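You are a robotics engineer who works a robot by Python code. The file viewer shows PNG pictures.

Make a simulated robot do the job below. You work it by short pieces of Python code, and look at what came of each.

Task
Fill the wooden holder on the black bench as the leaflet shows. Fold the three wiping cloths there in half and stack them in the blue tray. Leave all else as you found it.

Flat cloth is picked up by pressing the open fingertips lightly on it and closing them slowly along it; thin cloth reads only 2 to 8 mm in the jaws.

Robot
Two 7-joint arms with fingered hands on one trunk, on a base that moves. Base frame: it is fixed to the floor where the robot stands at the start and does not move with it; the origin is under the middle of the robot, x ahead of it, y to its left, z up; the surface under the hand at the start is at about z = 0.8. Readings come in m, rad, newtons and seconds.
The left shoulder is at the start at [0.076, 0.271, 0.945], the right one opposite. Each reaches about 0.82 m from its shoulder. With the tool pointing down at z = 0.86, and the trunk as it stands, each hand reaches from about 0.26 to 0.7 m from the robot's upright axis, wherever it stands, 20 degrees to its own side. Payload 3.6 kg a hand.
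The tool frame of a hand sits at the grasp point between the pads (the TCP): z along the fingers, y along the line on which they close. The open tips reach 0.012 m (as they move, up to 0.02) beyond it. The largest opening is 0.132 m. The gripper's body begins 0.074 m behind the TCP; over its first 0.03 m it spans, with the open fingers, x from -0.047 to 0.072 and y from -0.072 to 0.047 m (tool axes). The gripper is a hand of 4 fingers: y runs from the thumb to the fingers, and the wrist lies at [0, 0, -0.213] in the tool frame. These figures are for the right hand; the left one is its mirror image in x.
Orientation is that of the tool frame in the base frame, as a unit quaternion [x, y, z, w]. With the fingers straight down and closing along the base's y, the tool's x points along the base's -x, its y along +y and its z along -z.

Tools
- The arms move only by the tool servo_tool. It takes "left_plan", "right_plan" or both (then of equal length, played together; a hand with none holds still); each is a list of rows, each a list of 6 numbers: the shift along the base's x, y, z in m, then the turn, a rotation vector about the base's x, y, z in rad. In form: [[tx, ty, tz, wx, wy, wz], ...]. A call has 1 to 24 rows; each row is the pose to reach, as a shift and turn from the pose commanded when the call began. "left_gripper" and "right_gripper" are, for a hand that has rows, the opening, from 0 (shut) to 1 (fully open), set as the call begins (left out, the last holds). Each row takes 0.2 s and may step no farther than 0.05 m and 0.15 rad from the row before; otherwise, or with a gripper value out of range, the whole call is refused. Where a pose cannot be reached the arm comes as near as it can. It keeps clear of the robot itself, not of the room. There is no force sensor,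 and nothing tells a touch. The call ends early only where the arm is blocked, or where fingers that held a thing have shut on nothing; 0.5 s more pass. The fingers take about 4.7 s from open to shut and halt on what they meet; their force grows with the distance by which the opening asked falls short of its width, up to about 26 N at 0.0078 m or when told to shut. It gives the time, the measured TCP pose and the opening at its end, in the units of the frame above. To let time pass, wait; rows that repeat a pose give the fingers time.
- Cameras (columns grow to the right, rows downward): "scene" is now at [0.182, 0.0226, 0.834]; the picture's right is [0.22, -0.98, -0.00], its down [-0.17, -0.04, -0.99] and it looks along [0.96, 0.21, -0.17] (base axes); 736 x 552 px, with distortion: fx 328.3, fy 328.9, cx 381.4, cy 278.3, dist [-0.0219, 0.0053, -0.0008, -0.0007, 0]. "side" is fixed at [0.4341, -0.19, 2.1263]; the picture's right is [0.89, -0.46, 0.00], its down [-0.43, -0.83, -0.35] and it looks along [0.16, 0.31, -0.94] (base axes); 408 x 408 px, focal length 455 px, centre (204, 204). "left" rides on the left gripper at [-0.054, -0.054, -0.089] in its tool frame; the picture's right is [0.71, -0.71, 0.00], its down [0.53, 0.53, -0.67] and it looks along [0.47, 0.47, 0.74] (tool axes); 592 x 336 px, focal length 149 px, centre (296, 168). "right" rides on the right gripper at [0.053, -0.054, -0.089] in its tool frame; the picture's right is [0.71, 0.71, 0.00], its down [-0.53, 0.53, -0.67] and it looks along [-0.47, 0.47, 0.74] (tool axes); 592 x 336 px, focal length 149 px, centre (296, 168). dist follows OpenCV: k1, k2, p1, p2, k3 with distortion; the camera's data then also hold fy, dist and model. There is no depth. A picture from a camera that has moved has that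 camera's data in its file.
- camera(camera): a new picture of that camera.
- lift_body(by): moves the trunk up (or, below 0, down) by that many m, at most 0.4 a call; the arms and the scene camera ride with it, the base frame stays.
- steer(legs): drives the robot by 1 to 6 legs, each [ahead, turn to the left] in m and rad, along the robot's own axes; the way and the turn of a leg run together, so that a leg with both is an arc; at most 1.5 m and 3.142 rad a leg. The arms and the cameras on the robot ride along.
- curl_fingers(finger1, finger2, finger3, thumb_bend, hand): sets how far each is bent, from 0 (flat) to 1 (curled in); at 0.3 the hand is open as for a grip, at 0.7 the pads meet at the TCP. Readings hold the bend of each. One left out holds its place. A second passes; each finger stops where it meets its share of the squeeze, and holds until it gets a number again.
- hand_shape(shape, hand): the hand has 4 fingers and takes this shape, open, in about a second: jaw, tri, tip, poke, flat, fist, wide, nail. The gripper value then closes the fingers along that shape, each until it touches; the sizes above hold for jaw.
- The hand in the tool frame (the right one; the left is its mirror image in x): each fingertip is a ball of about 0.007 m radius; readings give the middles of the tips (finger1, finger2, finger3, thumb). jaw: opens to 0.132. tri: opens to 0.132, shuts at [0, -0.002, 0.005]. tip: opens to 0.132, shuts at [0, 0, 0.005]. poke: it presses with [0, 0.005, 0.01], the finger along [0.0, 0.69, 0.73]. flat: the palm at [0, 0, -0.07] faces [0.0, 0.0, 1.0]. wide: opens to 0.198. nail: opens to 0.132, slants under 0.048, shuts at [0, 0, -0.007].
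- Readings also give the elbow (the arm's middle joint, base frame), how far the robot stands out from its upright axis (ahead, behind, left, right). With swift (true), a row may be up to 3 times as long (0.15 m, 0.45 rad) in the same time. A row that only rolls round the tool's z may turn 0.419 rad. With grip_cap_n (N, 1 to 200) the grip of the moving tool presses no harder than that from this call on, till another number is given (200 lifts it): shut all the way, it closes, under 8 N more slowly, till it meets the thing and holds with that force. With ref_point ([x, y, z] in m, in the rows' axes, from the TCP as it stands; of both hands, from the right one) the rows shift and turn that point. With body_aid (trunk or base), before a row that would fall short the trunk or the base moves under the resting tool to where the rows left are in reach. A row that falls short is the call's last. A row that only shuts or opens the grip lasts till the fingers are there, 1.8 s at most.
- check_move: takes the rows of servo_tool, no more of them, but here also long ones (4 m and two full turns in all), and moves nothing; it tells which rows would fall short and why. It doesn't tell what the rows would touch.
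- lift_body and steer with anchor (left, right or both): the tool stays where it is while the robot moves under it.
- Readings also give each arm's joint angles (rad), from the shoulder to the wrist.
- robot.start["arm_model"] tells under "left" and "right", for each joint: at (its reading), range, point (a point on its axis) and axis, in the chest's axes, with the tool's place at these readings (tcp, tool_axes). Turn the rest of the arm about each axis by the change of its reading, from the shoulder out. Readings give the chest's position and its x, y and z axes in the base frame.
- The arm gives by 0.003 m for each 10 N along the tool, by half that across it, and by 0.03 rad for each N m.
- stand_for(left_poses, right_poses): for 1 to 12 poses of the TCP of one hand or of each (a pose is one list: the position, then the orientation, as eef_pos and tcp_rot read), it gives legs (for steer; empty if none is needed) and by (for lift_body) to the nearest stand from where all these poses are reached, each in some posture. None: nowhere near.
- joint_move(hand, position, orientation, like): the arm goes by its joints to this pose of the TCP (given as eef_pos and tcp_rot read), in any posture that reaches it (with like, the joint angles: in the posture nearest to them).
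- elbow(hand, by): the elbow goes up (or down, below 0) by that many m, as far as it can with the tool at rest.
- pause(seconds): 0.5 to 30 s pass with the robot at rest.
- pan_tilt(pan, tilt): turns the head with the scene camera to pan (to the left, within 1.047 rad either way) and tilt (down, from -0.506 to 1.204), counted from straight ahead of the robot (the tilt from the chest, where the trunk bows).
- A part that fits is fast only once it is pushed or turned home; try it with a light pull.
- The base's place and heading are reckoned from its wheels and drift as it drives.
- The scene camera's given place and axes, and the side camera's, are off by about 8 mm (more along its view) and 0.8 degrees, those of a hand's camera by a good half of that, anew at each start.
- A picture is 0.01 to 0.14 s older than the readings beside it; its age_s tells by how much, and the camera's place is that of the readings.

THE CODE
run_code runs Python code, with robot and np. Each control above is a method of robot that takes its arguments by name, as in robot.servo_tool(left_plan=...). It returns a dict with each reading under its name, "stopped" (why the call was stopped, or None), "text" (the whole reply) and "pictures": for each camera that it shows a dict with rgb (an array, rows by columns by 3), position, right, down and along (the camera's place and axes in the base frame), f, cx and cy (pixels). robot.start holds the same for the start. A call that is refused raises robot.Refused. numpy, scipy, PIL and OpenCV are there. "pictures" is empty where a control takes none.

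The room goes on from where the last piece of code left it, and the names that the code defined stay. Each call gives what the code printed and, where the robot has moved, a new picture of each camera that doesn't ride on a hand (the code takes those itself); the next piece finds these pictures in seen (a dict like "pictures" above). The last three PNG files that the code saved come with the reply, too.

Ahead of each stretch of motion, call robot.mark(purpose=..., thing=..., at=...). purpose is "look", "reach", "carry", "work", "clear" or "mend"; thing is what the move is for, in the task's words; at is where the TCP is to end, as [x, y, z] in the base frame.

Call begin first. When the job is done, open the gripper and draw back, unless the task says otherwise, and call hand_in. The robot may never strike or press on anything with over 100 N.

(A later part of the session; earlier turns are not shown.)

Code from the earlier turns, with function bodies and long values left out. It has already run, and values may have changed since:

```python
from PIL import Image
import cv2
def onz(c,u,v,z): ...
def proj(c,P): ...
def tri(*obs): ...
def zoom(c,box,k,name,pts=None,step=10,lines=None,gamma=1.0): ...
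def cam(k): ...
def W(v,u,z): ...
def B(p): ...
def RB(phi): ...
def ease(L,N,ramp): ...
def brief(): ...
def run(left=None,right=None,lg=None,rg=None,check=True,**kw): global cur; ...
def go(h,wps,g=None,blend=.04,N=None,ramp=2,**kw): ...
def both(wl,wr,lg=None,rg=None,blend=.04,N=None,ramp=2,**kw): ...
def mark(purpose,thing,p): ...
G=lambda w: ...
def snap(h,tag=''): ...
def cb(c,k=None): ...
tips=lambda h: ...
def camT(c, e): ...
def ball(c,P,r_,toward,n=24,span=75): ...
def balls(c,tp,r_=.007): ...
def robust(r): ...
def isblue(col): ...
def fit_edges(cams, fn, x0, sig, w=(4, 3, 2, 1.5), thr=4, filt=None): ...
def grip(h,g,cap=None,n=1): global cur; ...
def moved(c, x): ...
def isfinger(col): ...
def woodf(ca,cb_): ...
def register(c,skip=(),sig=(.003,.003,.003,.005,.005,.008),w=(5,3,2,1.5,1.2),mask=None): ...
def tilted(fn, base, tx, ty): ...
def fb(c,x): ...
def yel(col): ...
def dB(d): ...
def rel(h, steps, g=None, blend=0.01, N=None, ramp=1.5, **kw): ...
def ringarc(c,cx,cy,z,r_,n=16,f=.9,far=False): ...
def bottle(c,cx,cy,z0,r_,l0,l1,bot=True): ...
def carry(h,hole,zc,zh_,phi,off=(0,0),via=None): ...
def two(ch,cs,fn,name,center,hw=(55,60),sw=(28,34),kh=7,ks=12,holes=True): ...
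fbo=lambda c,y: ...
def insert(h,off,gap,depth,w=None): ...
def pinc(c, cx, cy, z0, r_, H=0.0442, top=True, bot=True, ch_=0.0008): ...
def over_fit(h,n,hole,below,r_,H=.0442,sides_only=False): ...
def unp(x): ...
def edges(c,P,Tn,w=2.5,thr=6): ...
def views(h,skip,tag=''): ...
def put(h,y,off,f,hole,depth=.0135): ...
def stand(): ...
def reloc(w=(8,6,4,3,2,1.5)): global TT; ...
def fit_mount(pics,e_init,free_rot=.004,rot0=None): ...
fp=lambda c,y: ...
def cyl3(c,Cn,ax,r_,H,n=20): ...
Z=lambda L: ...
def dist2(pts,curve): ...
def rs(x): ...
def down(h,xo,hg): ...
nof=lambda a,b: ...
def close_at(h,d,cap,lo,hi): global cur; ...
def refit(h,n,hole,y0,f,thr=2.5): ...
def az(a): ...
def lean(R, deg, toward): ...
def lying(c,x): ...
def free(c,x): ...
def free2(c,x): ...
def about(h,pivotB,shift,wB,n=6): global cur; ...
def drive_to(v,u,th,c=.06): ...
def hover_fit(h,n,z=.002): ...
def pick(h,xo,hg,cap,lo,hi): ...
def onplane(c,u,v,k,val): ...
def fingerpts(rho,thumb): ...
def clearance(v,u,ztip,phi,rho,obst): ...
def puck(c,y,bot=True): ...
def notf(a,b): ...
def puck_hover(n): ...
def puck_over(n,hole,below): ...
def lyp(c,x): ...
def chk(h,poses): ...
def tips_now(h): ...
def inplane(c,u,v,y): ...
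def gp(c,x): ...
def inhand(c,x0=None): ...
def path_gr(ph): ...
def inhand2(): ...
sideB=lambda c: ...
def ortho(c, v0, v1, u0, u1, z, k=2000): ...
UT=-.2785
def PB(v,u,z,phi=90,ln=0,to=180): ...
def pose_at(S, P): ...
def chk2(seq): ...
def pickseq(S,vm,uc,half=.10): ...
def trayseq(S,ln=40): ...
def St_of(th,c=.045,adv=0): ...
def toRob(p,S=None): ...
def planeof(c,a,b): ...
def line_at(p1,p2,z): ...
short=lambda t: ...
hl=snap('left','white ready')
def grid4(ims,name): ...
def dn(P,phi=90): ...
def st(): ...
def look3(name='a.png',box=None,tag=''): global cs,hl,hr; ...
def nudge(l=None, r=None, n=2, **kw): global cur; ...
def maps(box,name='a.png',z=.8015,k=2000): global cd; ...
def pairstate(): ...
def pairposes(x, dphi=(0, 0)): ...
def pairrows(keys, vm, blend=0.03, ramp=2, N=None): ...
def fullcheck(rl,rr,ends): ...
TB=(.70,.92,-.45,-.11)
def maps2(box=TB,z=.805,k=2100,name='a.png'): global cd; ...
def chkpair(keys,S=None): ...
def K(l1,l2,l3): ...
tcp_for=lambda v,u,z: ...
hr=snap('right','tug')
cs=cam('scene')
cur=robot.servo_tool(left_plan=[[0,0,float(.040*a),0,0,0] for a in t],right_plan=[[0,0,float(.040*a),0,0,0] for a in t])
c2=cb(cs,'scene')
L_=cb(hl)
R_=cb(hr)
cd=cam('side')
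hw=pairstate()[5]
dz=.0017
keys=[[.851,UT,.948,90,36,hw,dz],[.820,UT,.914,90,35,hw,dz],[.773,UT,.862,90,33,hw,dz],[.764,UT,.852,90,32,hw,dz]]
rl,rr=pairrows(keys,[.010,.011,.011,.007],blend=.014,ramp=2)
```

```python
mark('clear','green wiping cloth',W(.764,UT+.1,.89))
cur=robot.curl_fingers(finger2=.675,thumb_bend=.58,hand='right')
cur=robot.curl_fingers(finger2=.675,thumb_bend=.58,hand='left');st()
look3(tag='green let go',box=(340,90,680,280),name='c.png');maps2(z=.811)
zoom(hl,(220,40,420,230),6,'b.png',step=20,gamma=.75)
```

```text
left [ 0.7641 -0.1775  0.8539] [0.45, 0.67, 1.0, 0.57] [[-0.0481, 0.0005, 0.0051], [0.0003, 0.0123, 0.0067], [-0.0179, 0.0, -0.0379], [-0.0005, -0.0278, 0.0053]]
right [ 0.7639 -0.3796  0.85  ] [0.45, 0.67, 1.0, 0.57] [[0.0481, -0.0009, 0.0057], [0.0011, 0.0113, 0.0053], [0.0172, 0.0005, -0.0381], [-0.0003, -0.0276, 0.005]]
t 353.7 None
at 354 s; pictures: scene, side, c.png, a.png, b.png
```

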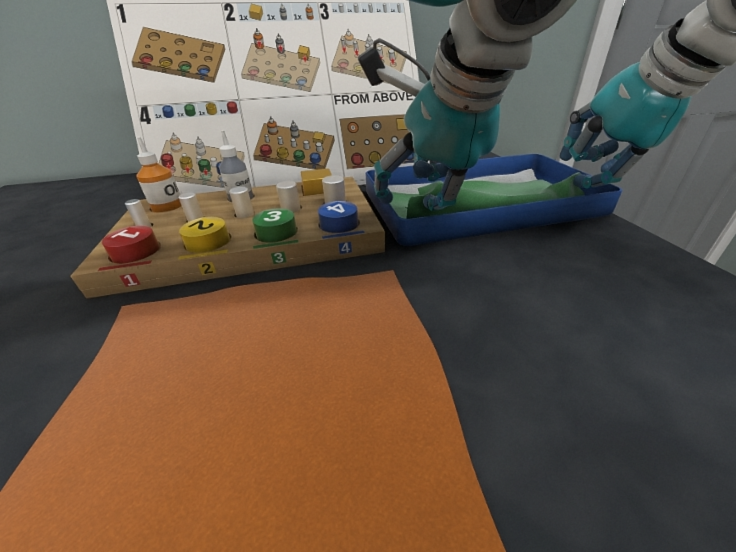

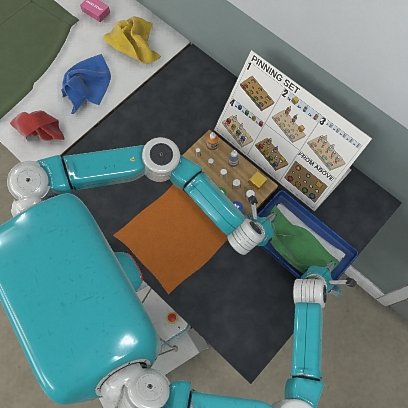

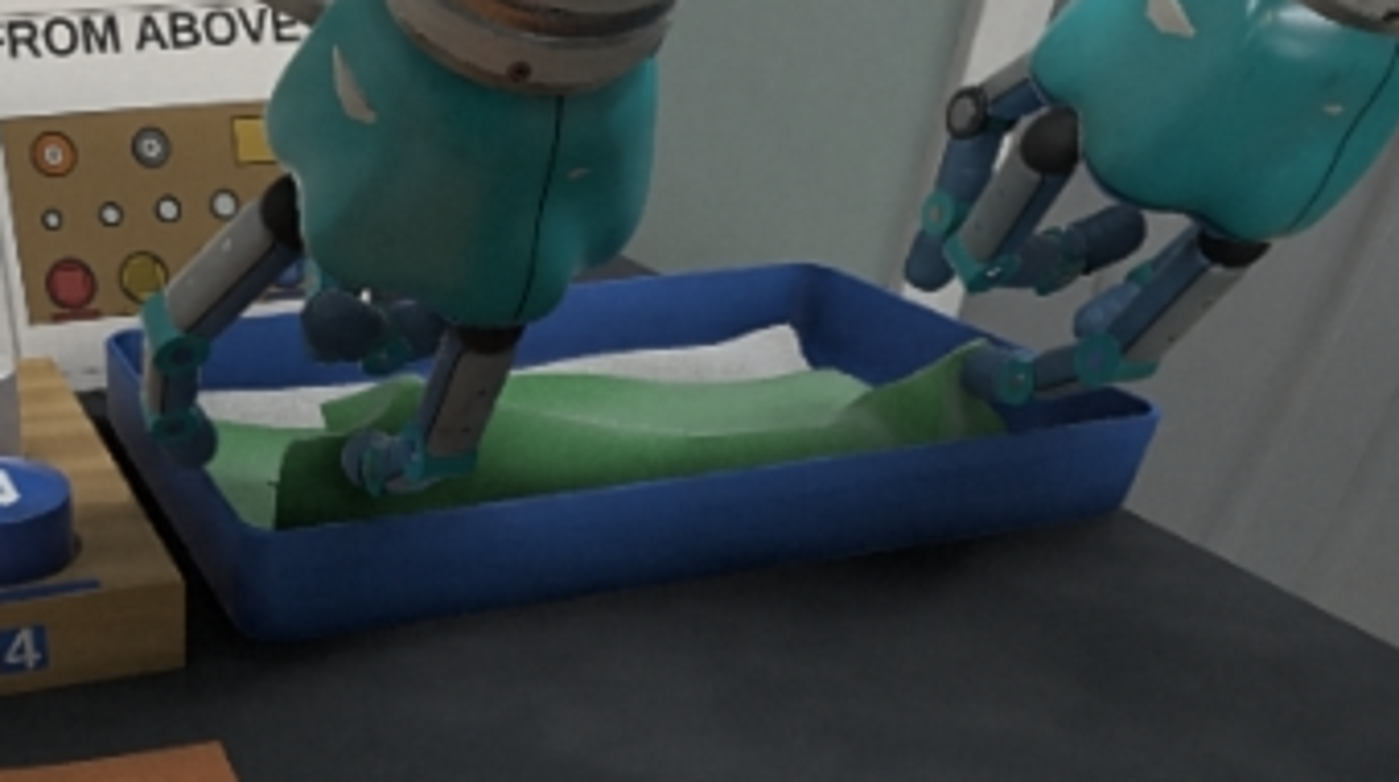

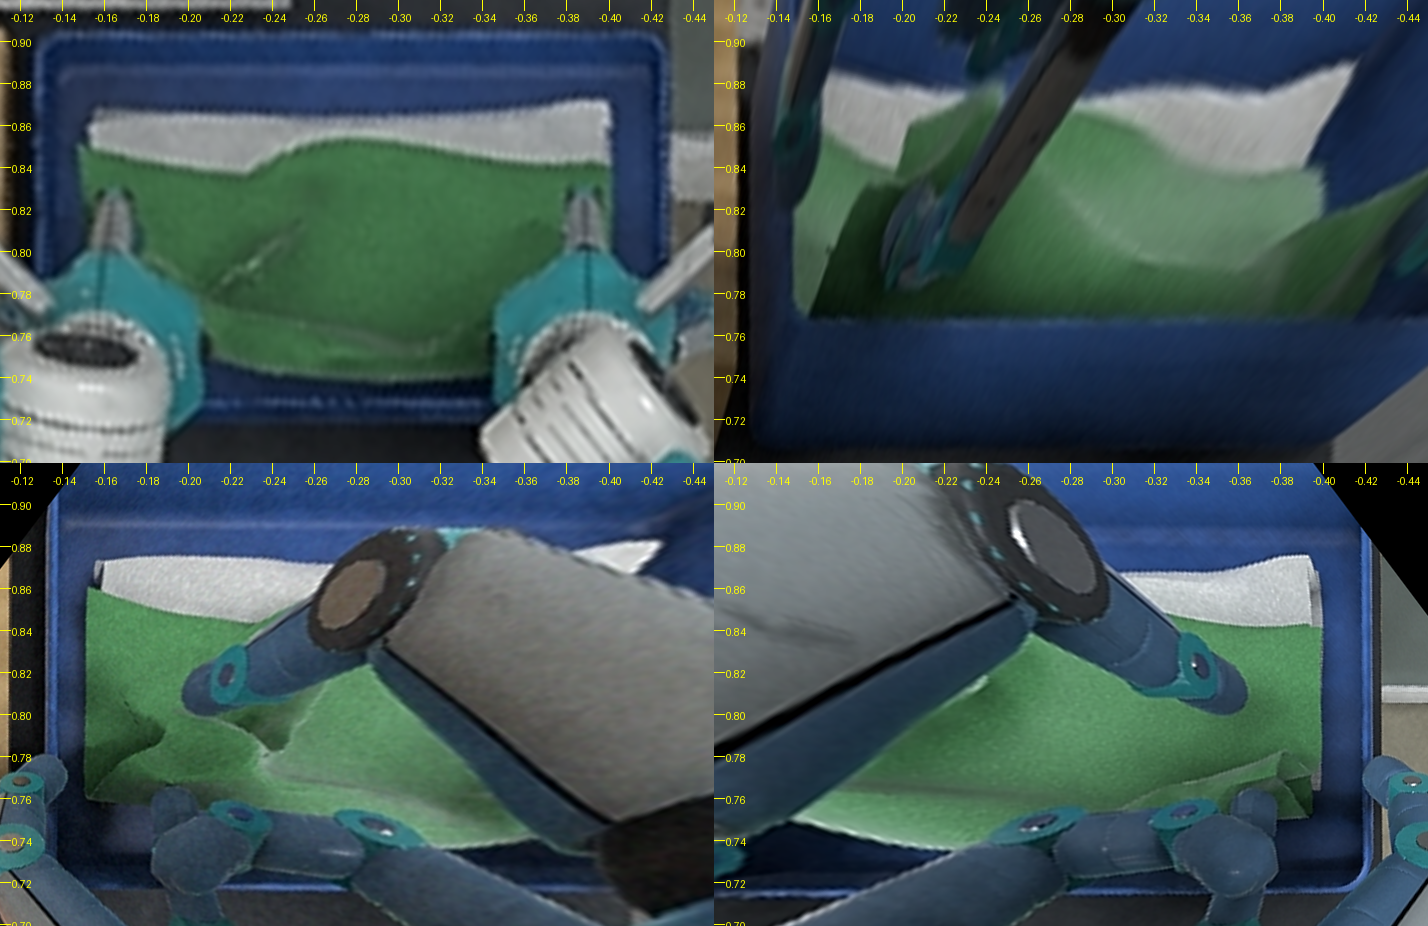

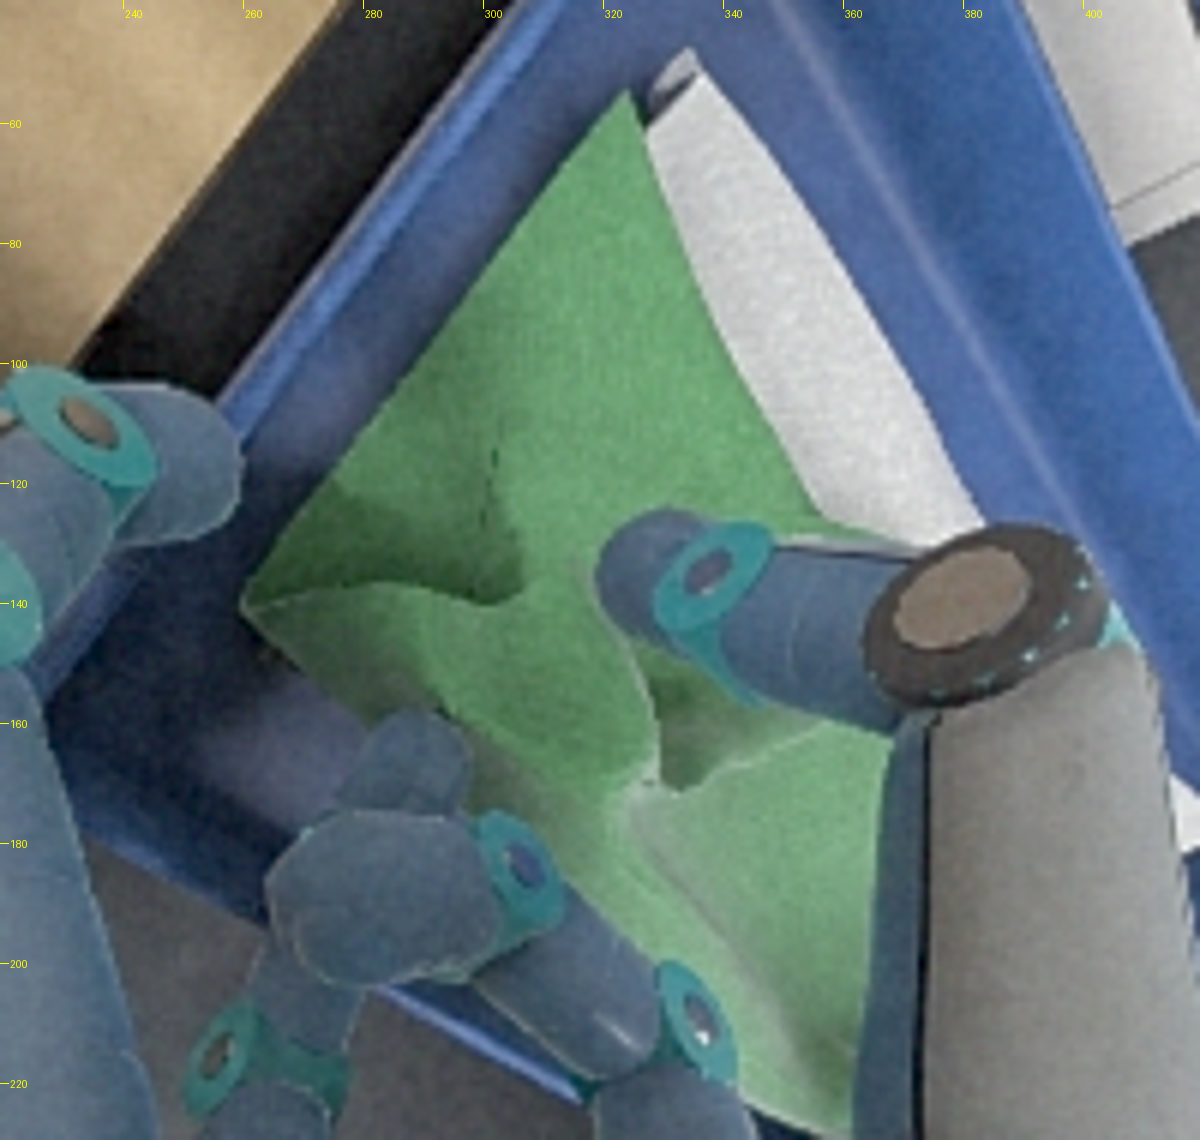

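```python
rows=[[*map(float,dB([a,0,z])),0,0,0] for a,z in ((-.003,.003),(-.010,.008),(-.021,.014),(-.032,.024),(-.038,.036),(-.04,.042))]
cur=robot.servo_tool(left_plan=rows,right_plan=rows);st()
look3(tag='green free',box=(340,90,680,280),name='c.png');maps2(z=.811)
```

```text
left [ 0.7243 -0.1773  0.8966] [0.45, 0.67, 1.0, 0.57] [[-0.0481, 0.0005, 0.0051], [0.0003, 0.0123, 0.0067], [-0.0179, 0.0, -0.0379], [-0.0005, -0.0278, 0.0053]]
right [ 0.7236 -0.3801  0.8922] [0.45, 0.67, 1.0, 0.57] [[0.0481, -0.0009, 0.0057], [0.0011, 0.0113, 0.0053], [0.0172, 0.0005, -0.0381], [-0.0003, -0.0276, 0.005]]
t 355.6 None
at 356 s; pictures: scene, side, b.png, c.png, a.png
```

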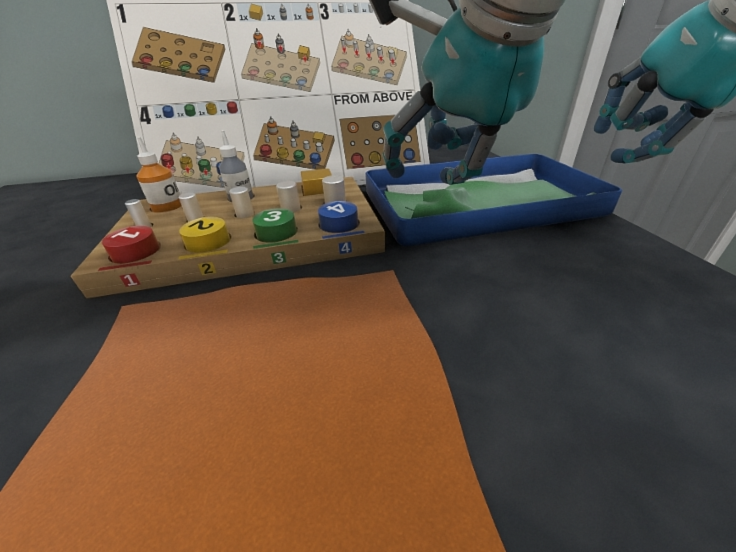

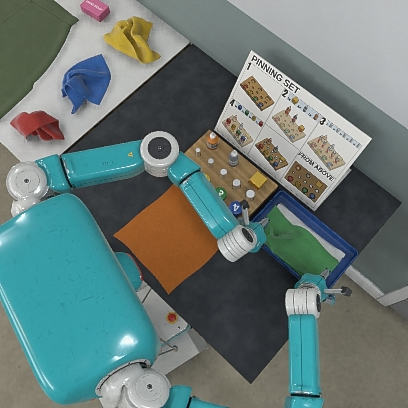

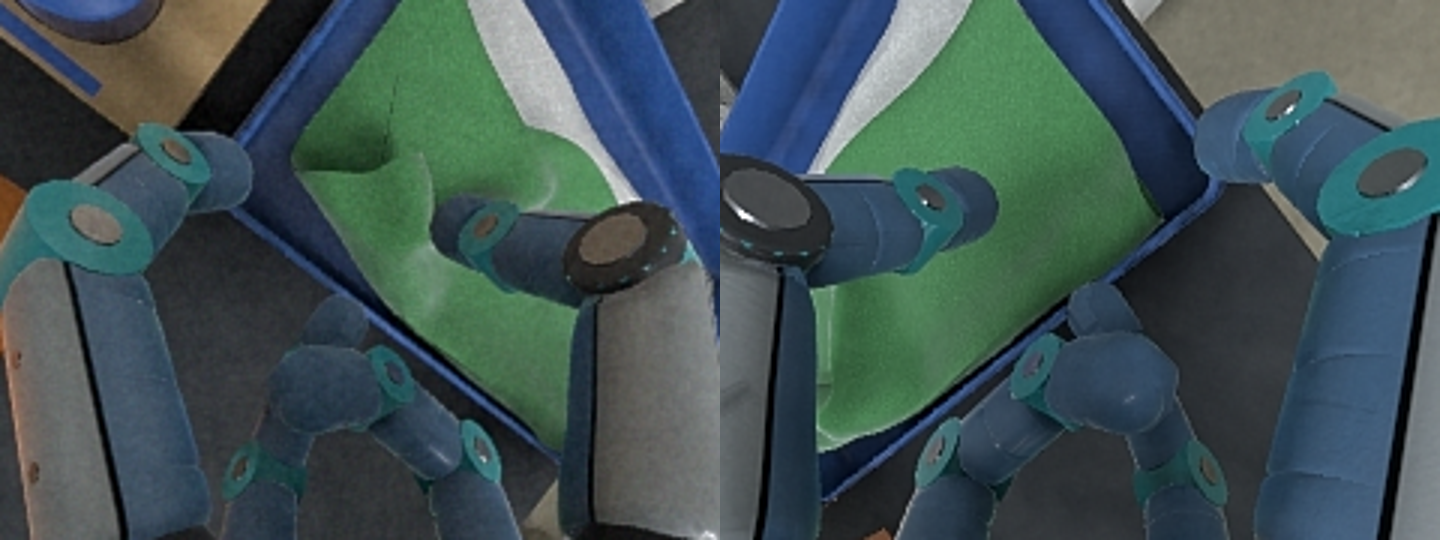

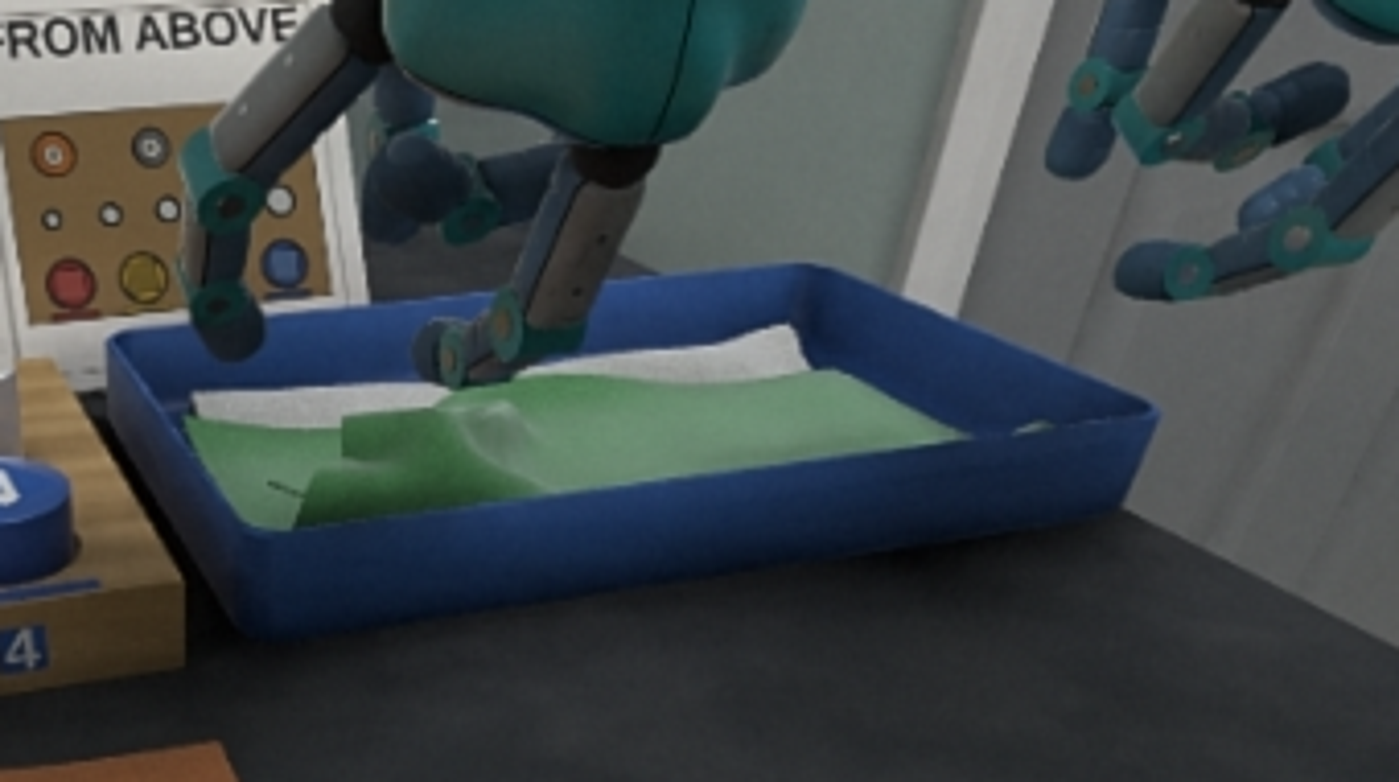

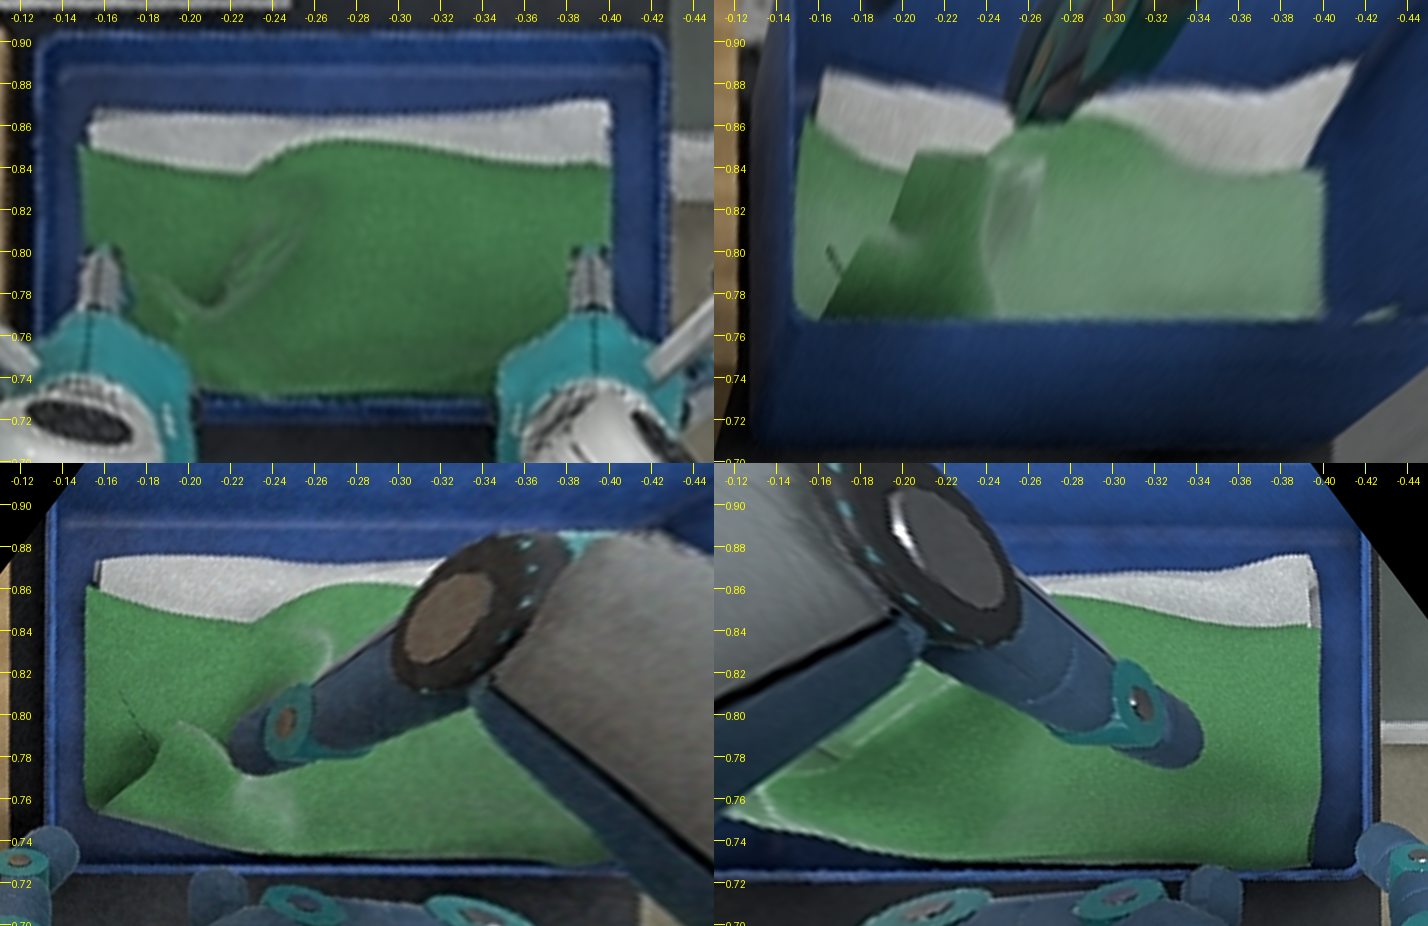

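```python
from PIL import ImageOps
a=ortho(cb(hl),.72,.89,-.29,-.13,.812,6000)
g=np.array(a).astype(float);lum=g[...,1];hp=lum-cv2.GaussianBlur(lum,(0,0),25);e=np.clip(128+hp*6,0,255).astype(np.uint8)
a.save('a.png');Image.fromarray(e).save('b.png')
c2=cb(cs,'scene');L_=cb(hl)
print('top corner',tri((c2,340+268/4.118,90+482/4.118),(L_,176+398/3,60+72/3)))
print('pleat peak',tri((c2,340+343/4.118,90+415/4.118),(L_,176+420/3,60+153/3)))
print('lower corner',tri((c2,340+185/4.118,90+417/4.118),(L_,*proj(L_,[.861,-.152,.811])[0])))
zoom(cs,(375,170,485,230),12,'c.png',step=10,gamma=.75)
```

```text
top corner (array([ 0.8162, -0.1687,  0.804 ]), [0.0004, 0.0004])
pleat peak (array([ 0.7868, -0.1839,  0.8363]), [0.0016, 0.0016])
lower corner (array([ 0.8601, -0.1525,  0.8119]), [0.0007, 0.0007])
at 356 s; pictures: a.png, b.png, c.png
```

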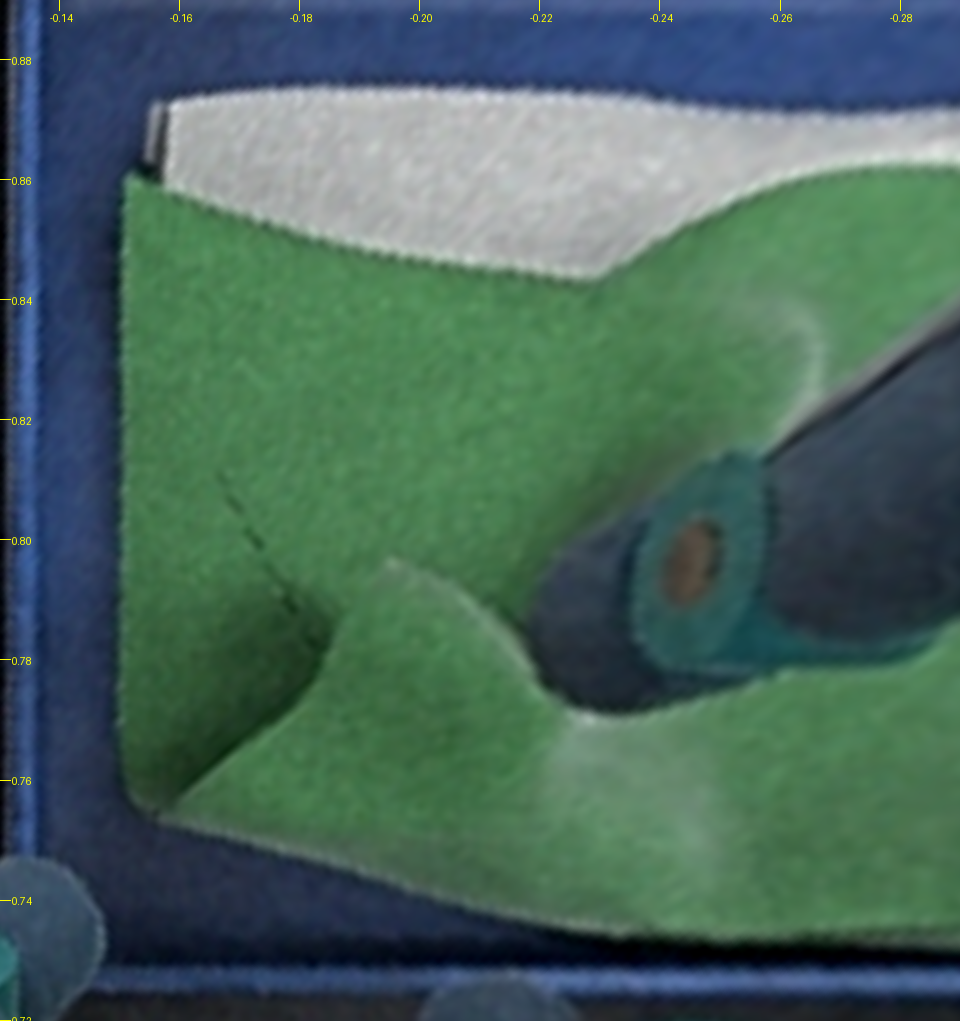

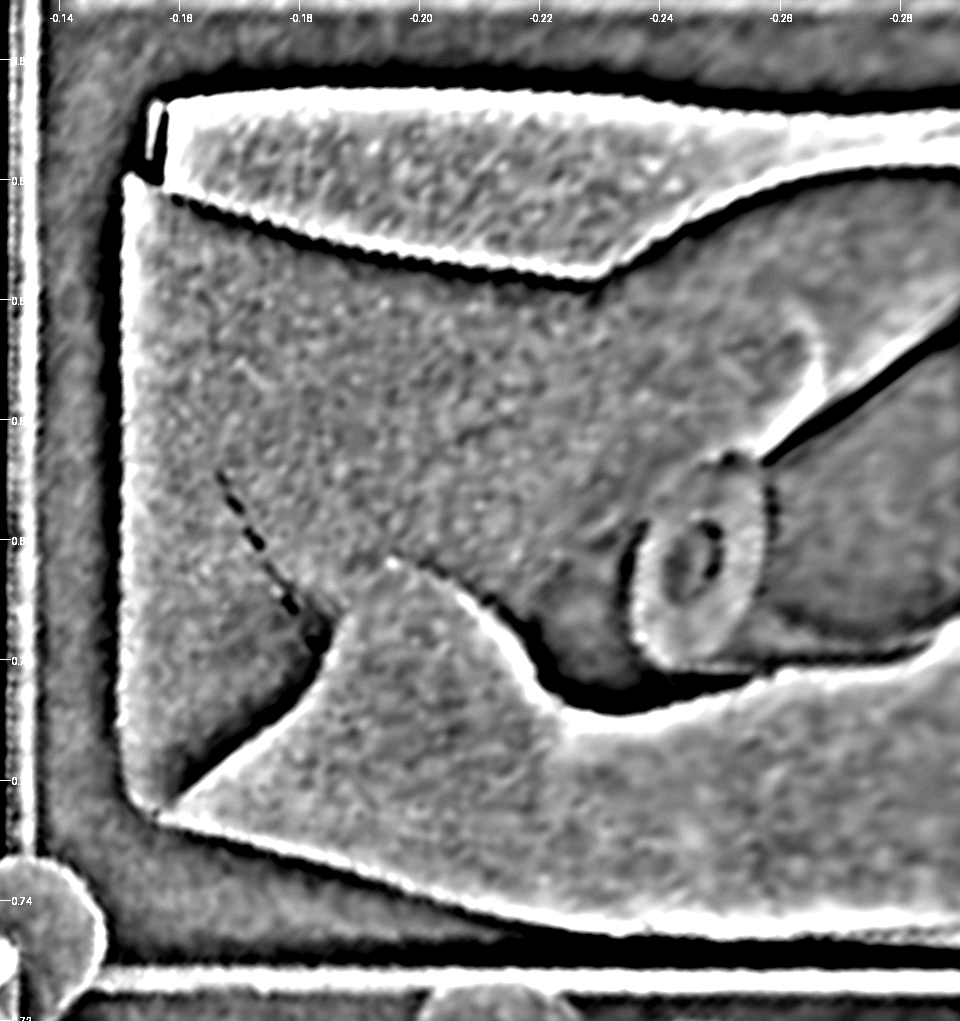

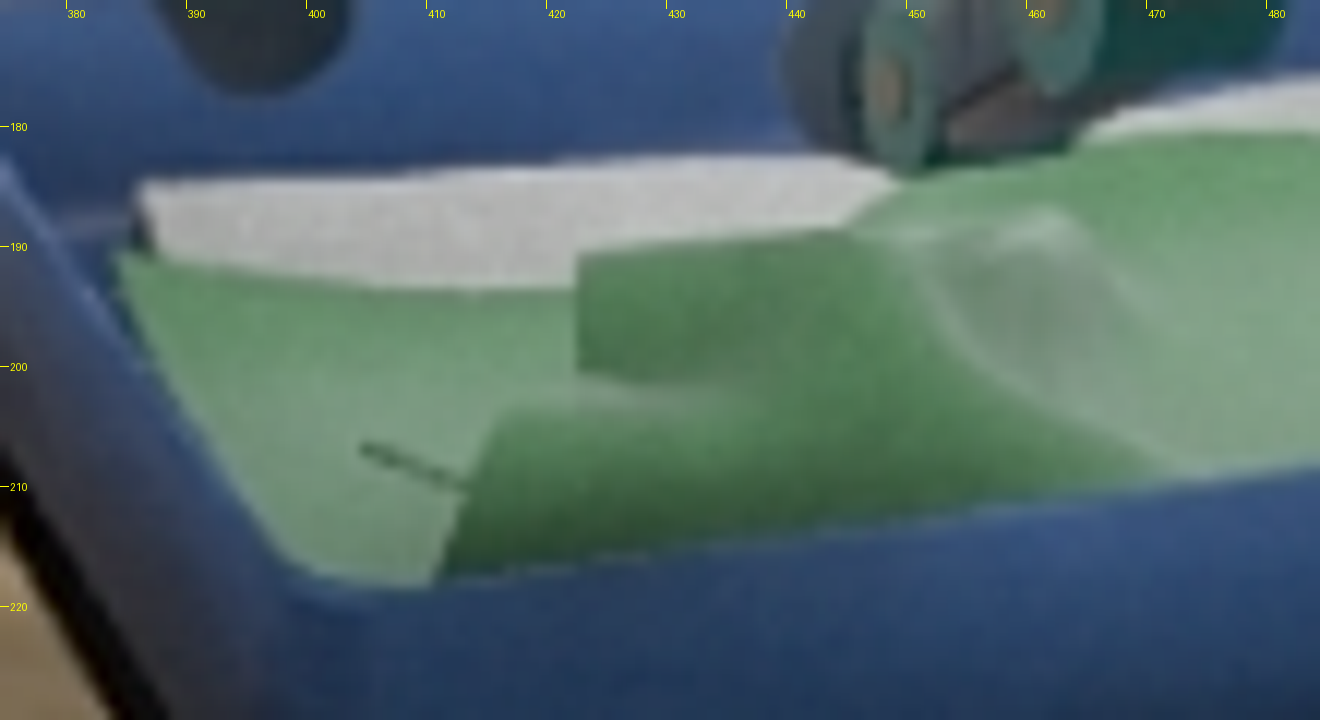

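```python
import inspect
st()
```

```text
left [ 0.7243 -0.1773  0.8966] [0.45, 0.67, 1.0, 0.57] [[-0.0481, 0.0005, 0.0051], [0.0003, 0.0123, 0.0067], [-0.0179, 0.0, -0.0379], [-0.0005, -0.0278, 0.0053]]
right [ 0.7236 -0.3801  0.8922] [0.45, 0.67, 1.0, 0.57] [[0.0481, -0.0009, 0.0057], [0.0011, 0.0113, 0.0053], [0.0172, 0.0005, -0.0381], [-0.0003, -0.0276, 0.005]]
t 355.6 None
at 356 s; pictures: none, as the robot has not moved
```

```python
look3('c.png'); maps2()
print(TB)
```

```text
(0.7, 0.92, -0.45, -0.11)
at 356 s; pictures: b.png, c.png, a.png
```

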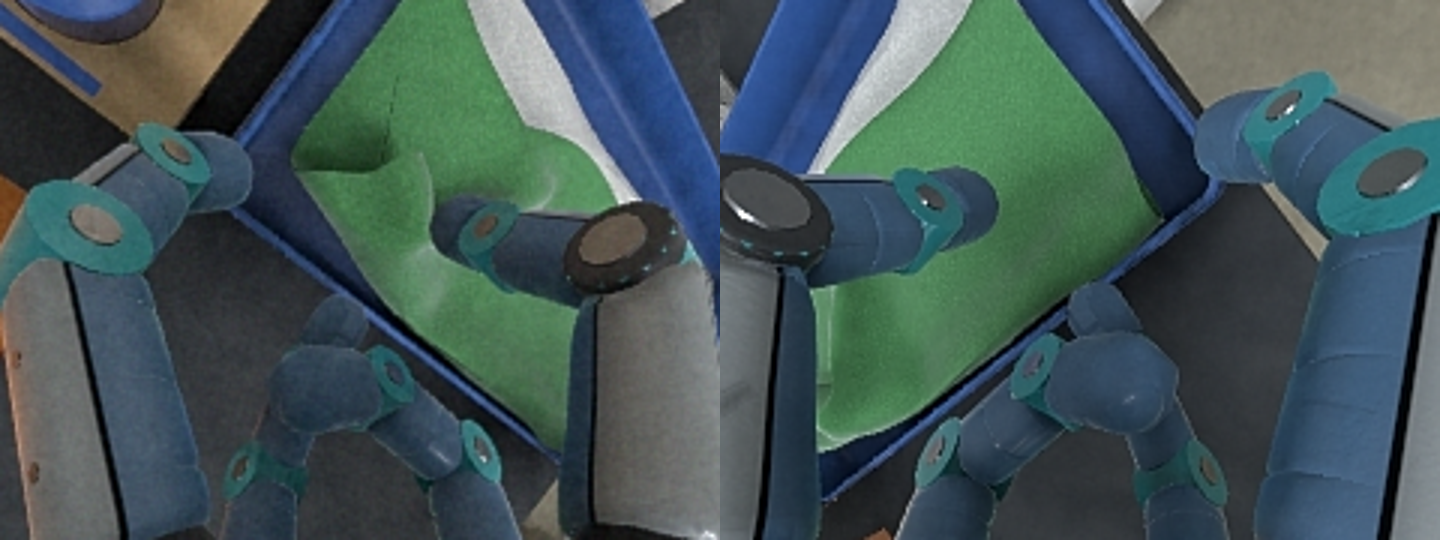

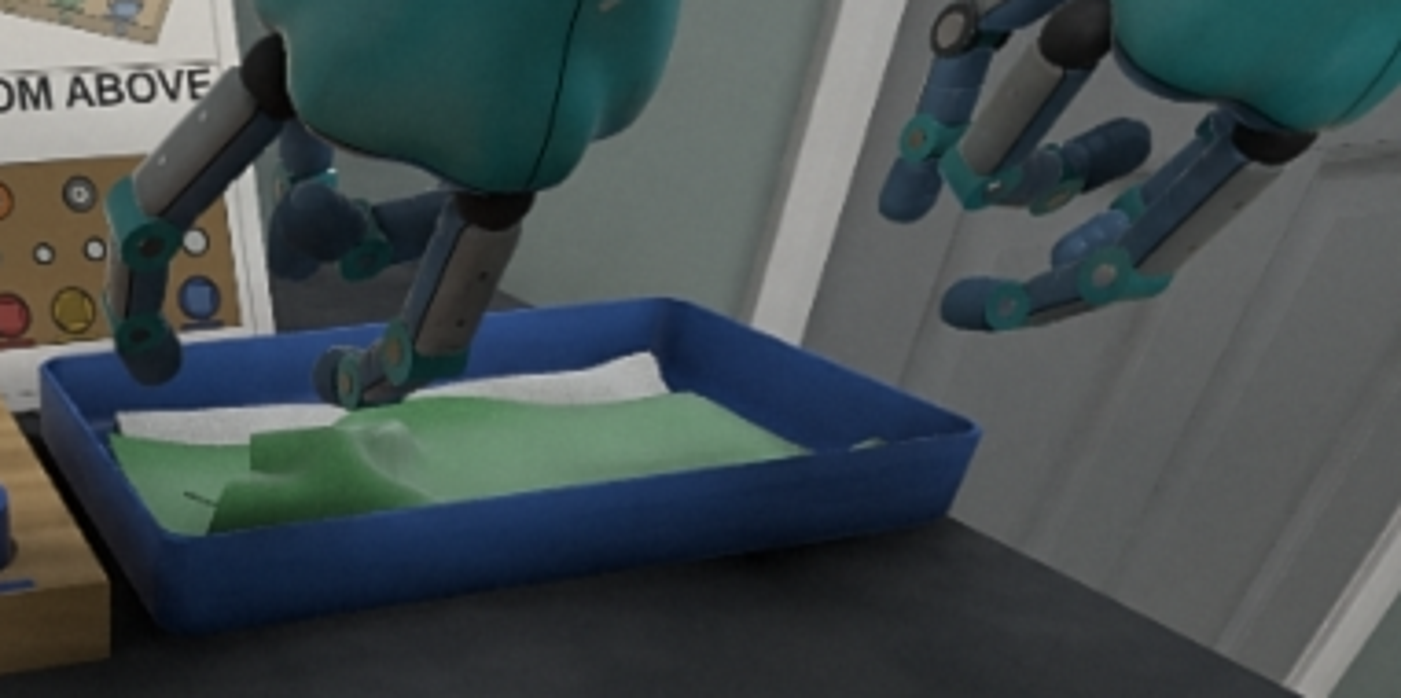

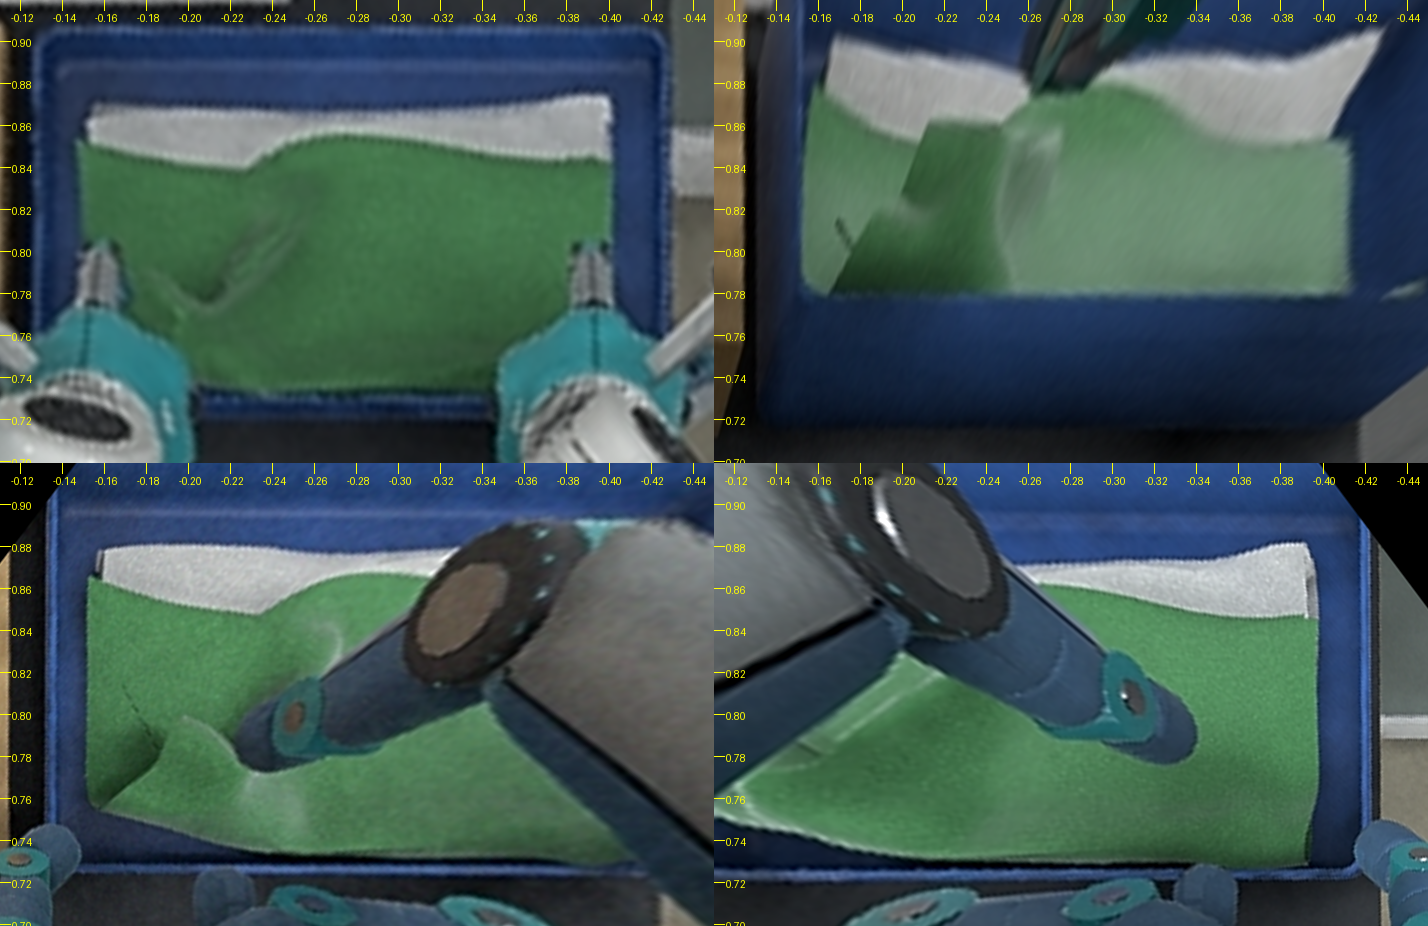

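```python
f1=np.array(cur['left_fingertips'][0])
def PT(v,u,z,L=22,S=18):
    R=lean(lean(RB(90),L,180),S,90);return W(v,u,z)-R.apply(f1),R
for L,S in((18,18),(22,18),(26,20),(30,20)):
    ps=[PT(.805,-.186,.86,L,S),PT(.809,-.187,.82,L,S),PT(.85,-.168,.82,L,S),PT(.85,-.168,.87,L,S)]
    print(L,S,chk('left',ps).split('left fingertips')[0][:400])
    p,R=ps[1];print([B(p+R.apply(t)).round(4) for t in cur['left_fingertips']],B(p+R.apply([-.054,-.054,-.089])))
print(B(cur['left_elbow']) if 'left_elbow' in cur else cur.keys())
```

```text
18 18 every row is in reach

[array([ 0.809, -0.187,  0.82 ]), array([ 0.7983, -0.2346,  0.83  ]), array([ 0.7962, -0.203 ,  0.8684]), array([ 0.836 , -0.2296,  0.8428])] [ 0.8318 -0.1485  0.9193]
22 18 every row is in reach

[array([ 0.809, -0.187,  0.82 ]), array([ 0.7987, -0.2349,  0.8293]), array([ 0.7934, -0.2033,  0.8674]), array([ 0.8353, -0.2291,  0.8446])] [ 0.8243 -0.1481  0.9206]
26 20 every row is in reach

[array([ 0.809, -0.187,  0.82 ]), array([ 0.7991, -0.2347,  0.8303]), array([ 0.7906, -0.2021,  0.8669]), array([ 0.8345, -0.2275,  0.8478])] [ 0.8167 -0.1444  0.9199]
30 20 every row is in reach

[array([ 0.809, -0.187,  0.82 ]), array([ 0.7996, -0.235 ,  0.8297]), array([ 0.7879, -0.2026,  0.8656]), array([ 0.8336, -0.2269,  0.8494])] [ 0.8091 -0.1443  0.9202]
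[0.6422 0.1092 1.1191]
at 356 s; pictures: scene, side
```

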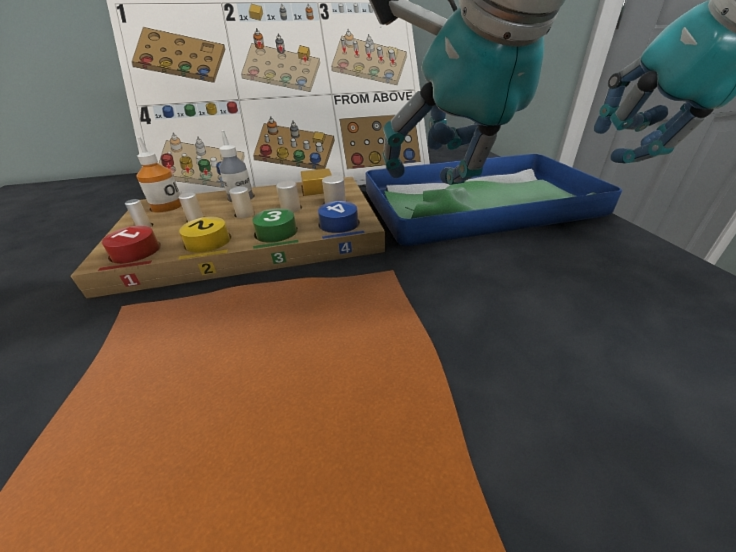

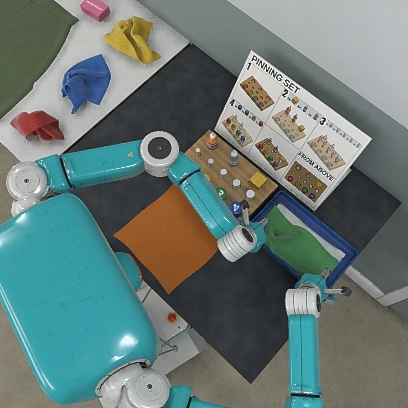

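```python
L,S=18,26
ps=[PT(.809,-.184,.865,L,S),PT(.810,-.186,.829,L,S)]
print(chk('left',ps+[PT(.81,-.186,.82,L,S),PT(.85,-.168,.82,L,S)]).split('left fingertips')[0])
mark('mend','green wiping cloth',ps[-1][0])
go('left',[(*ps[0],.035),(*ps[1],.012)],blend=.02)
st();print(tips('left'),B(cur['left_elbow']))
look3('c.png');maps2(box=(.72,.90,-.32,-.12),z=.812,k=3200)
```

```text
every row is in reach

left [ 0.8088 -0.2266  0.8539] [0.45, 0.67, 1.0, 0.57] [[-0.0481, 0.0005, 0.0051], [0.0003, 0.0123, 0.0067], [-0.0179, 0.0, -0.0379], [-0.0005, -0.0278, 0.0053]]
right [ 0.7238 -0.3798  0.8926] [0.45, 0.67, 1.0, 0.57] [[0.0481, -0.0009, 0.0057], [0.0011, 0.0113, 0.0053], [0.0172, 0.0005, -0.0381], [-0.0003, -0.0276, 0.005]]
t 357.7 None
[[ 0.8098 -0.1856  0.8283]
 [ 0.7992 -0.2314  0.8449]
 [ 0.7969 -0.1948  0.8784]
 [ 0.8369 -0.2245  0.8569]] [0.6493 0.1354 1.0628]
at 358 s; pictures: scene, side, b.png, c.png, a.png
```

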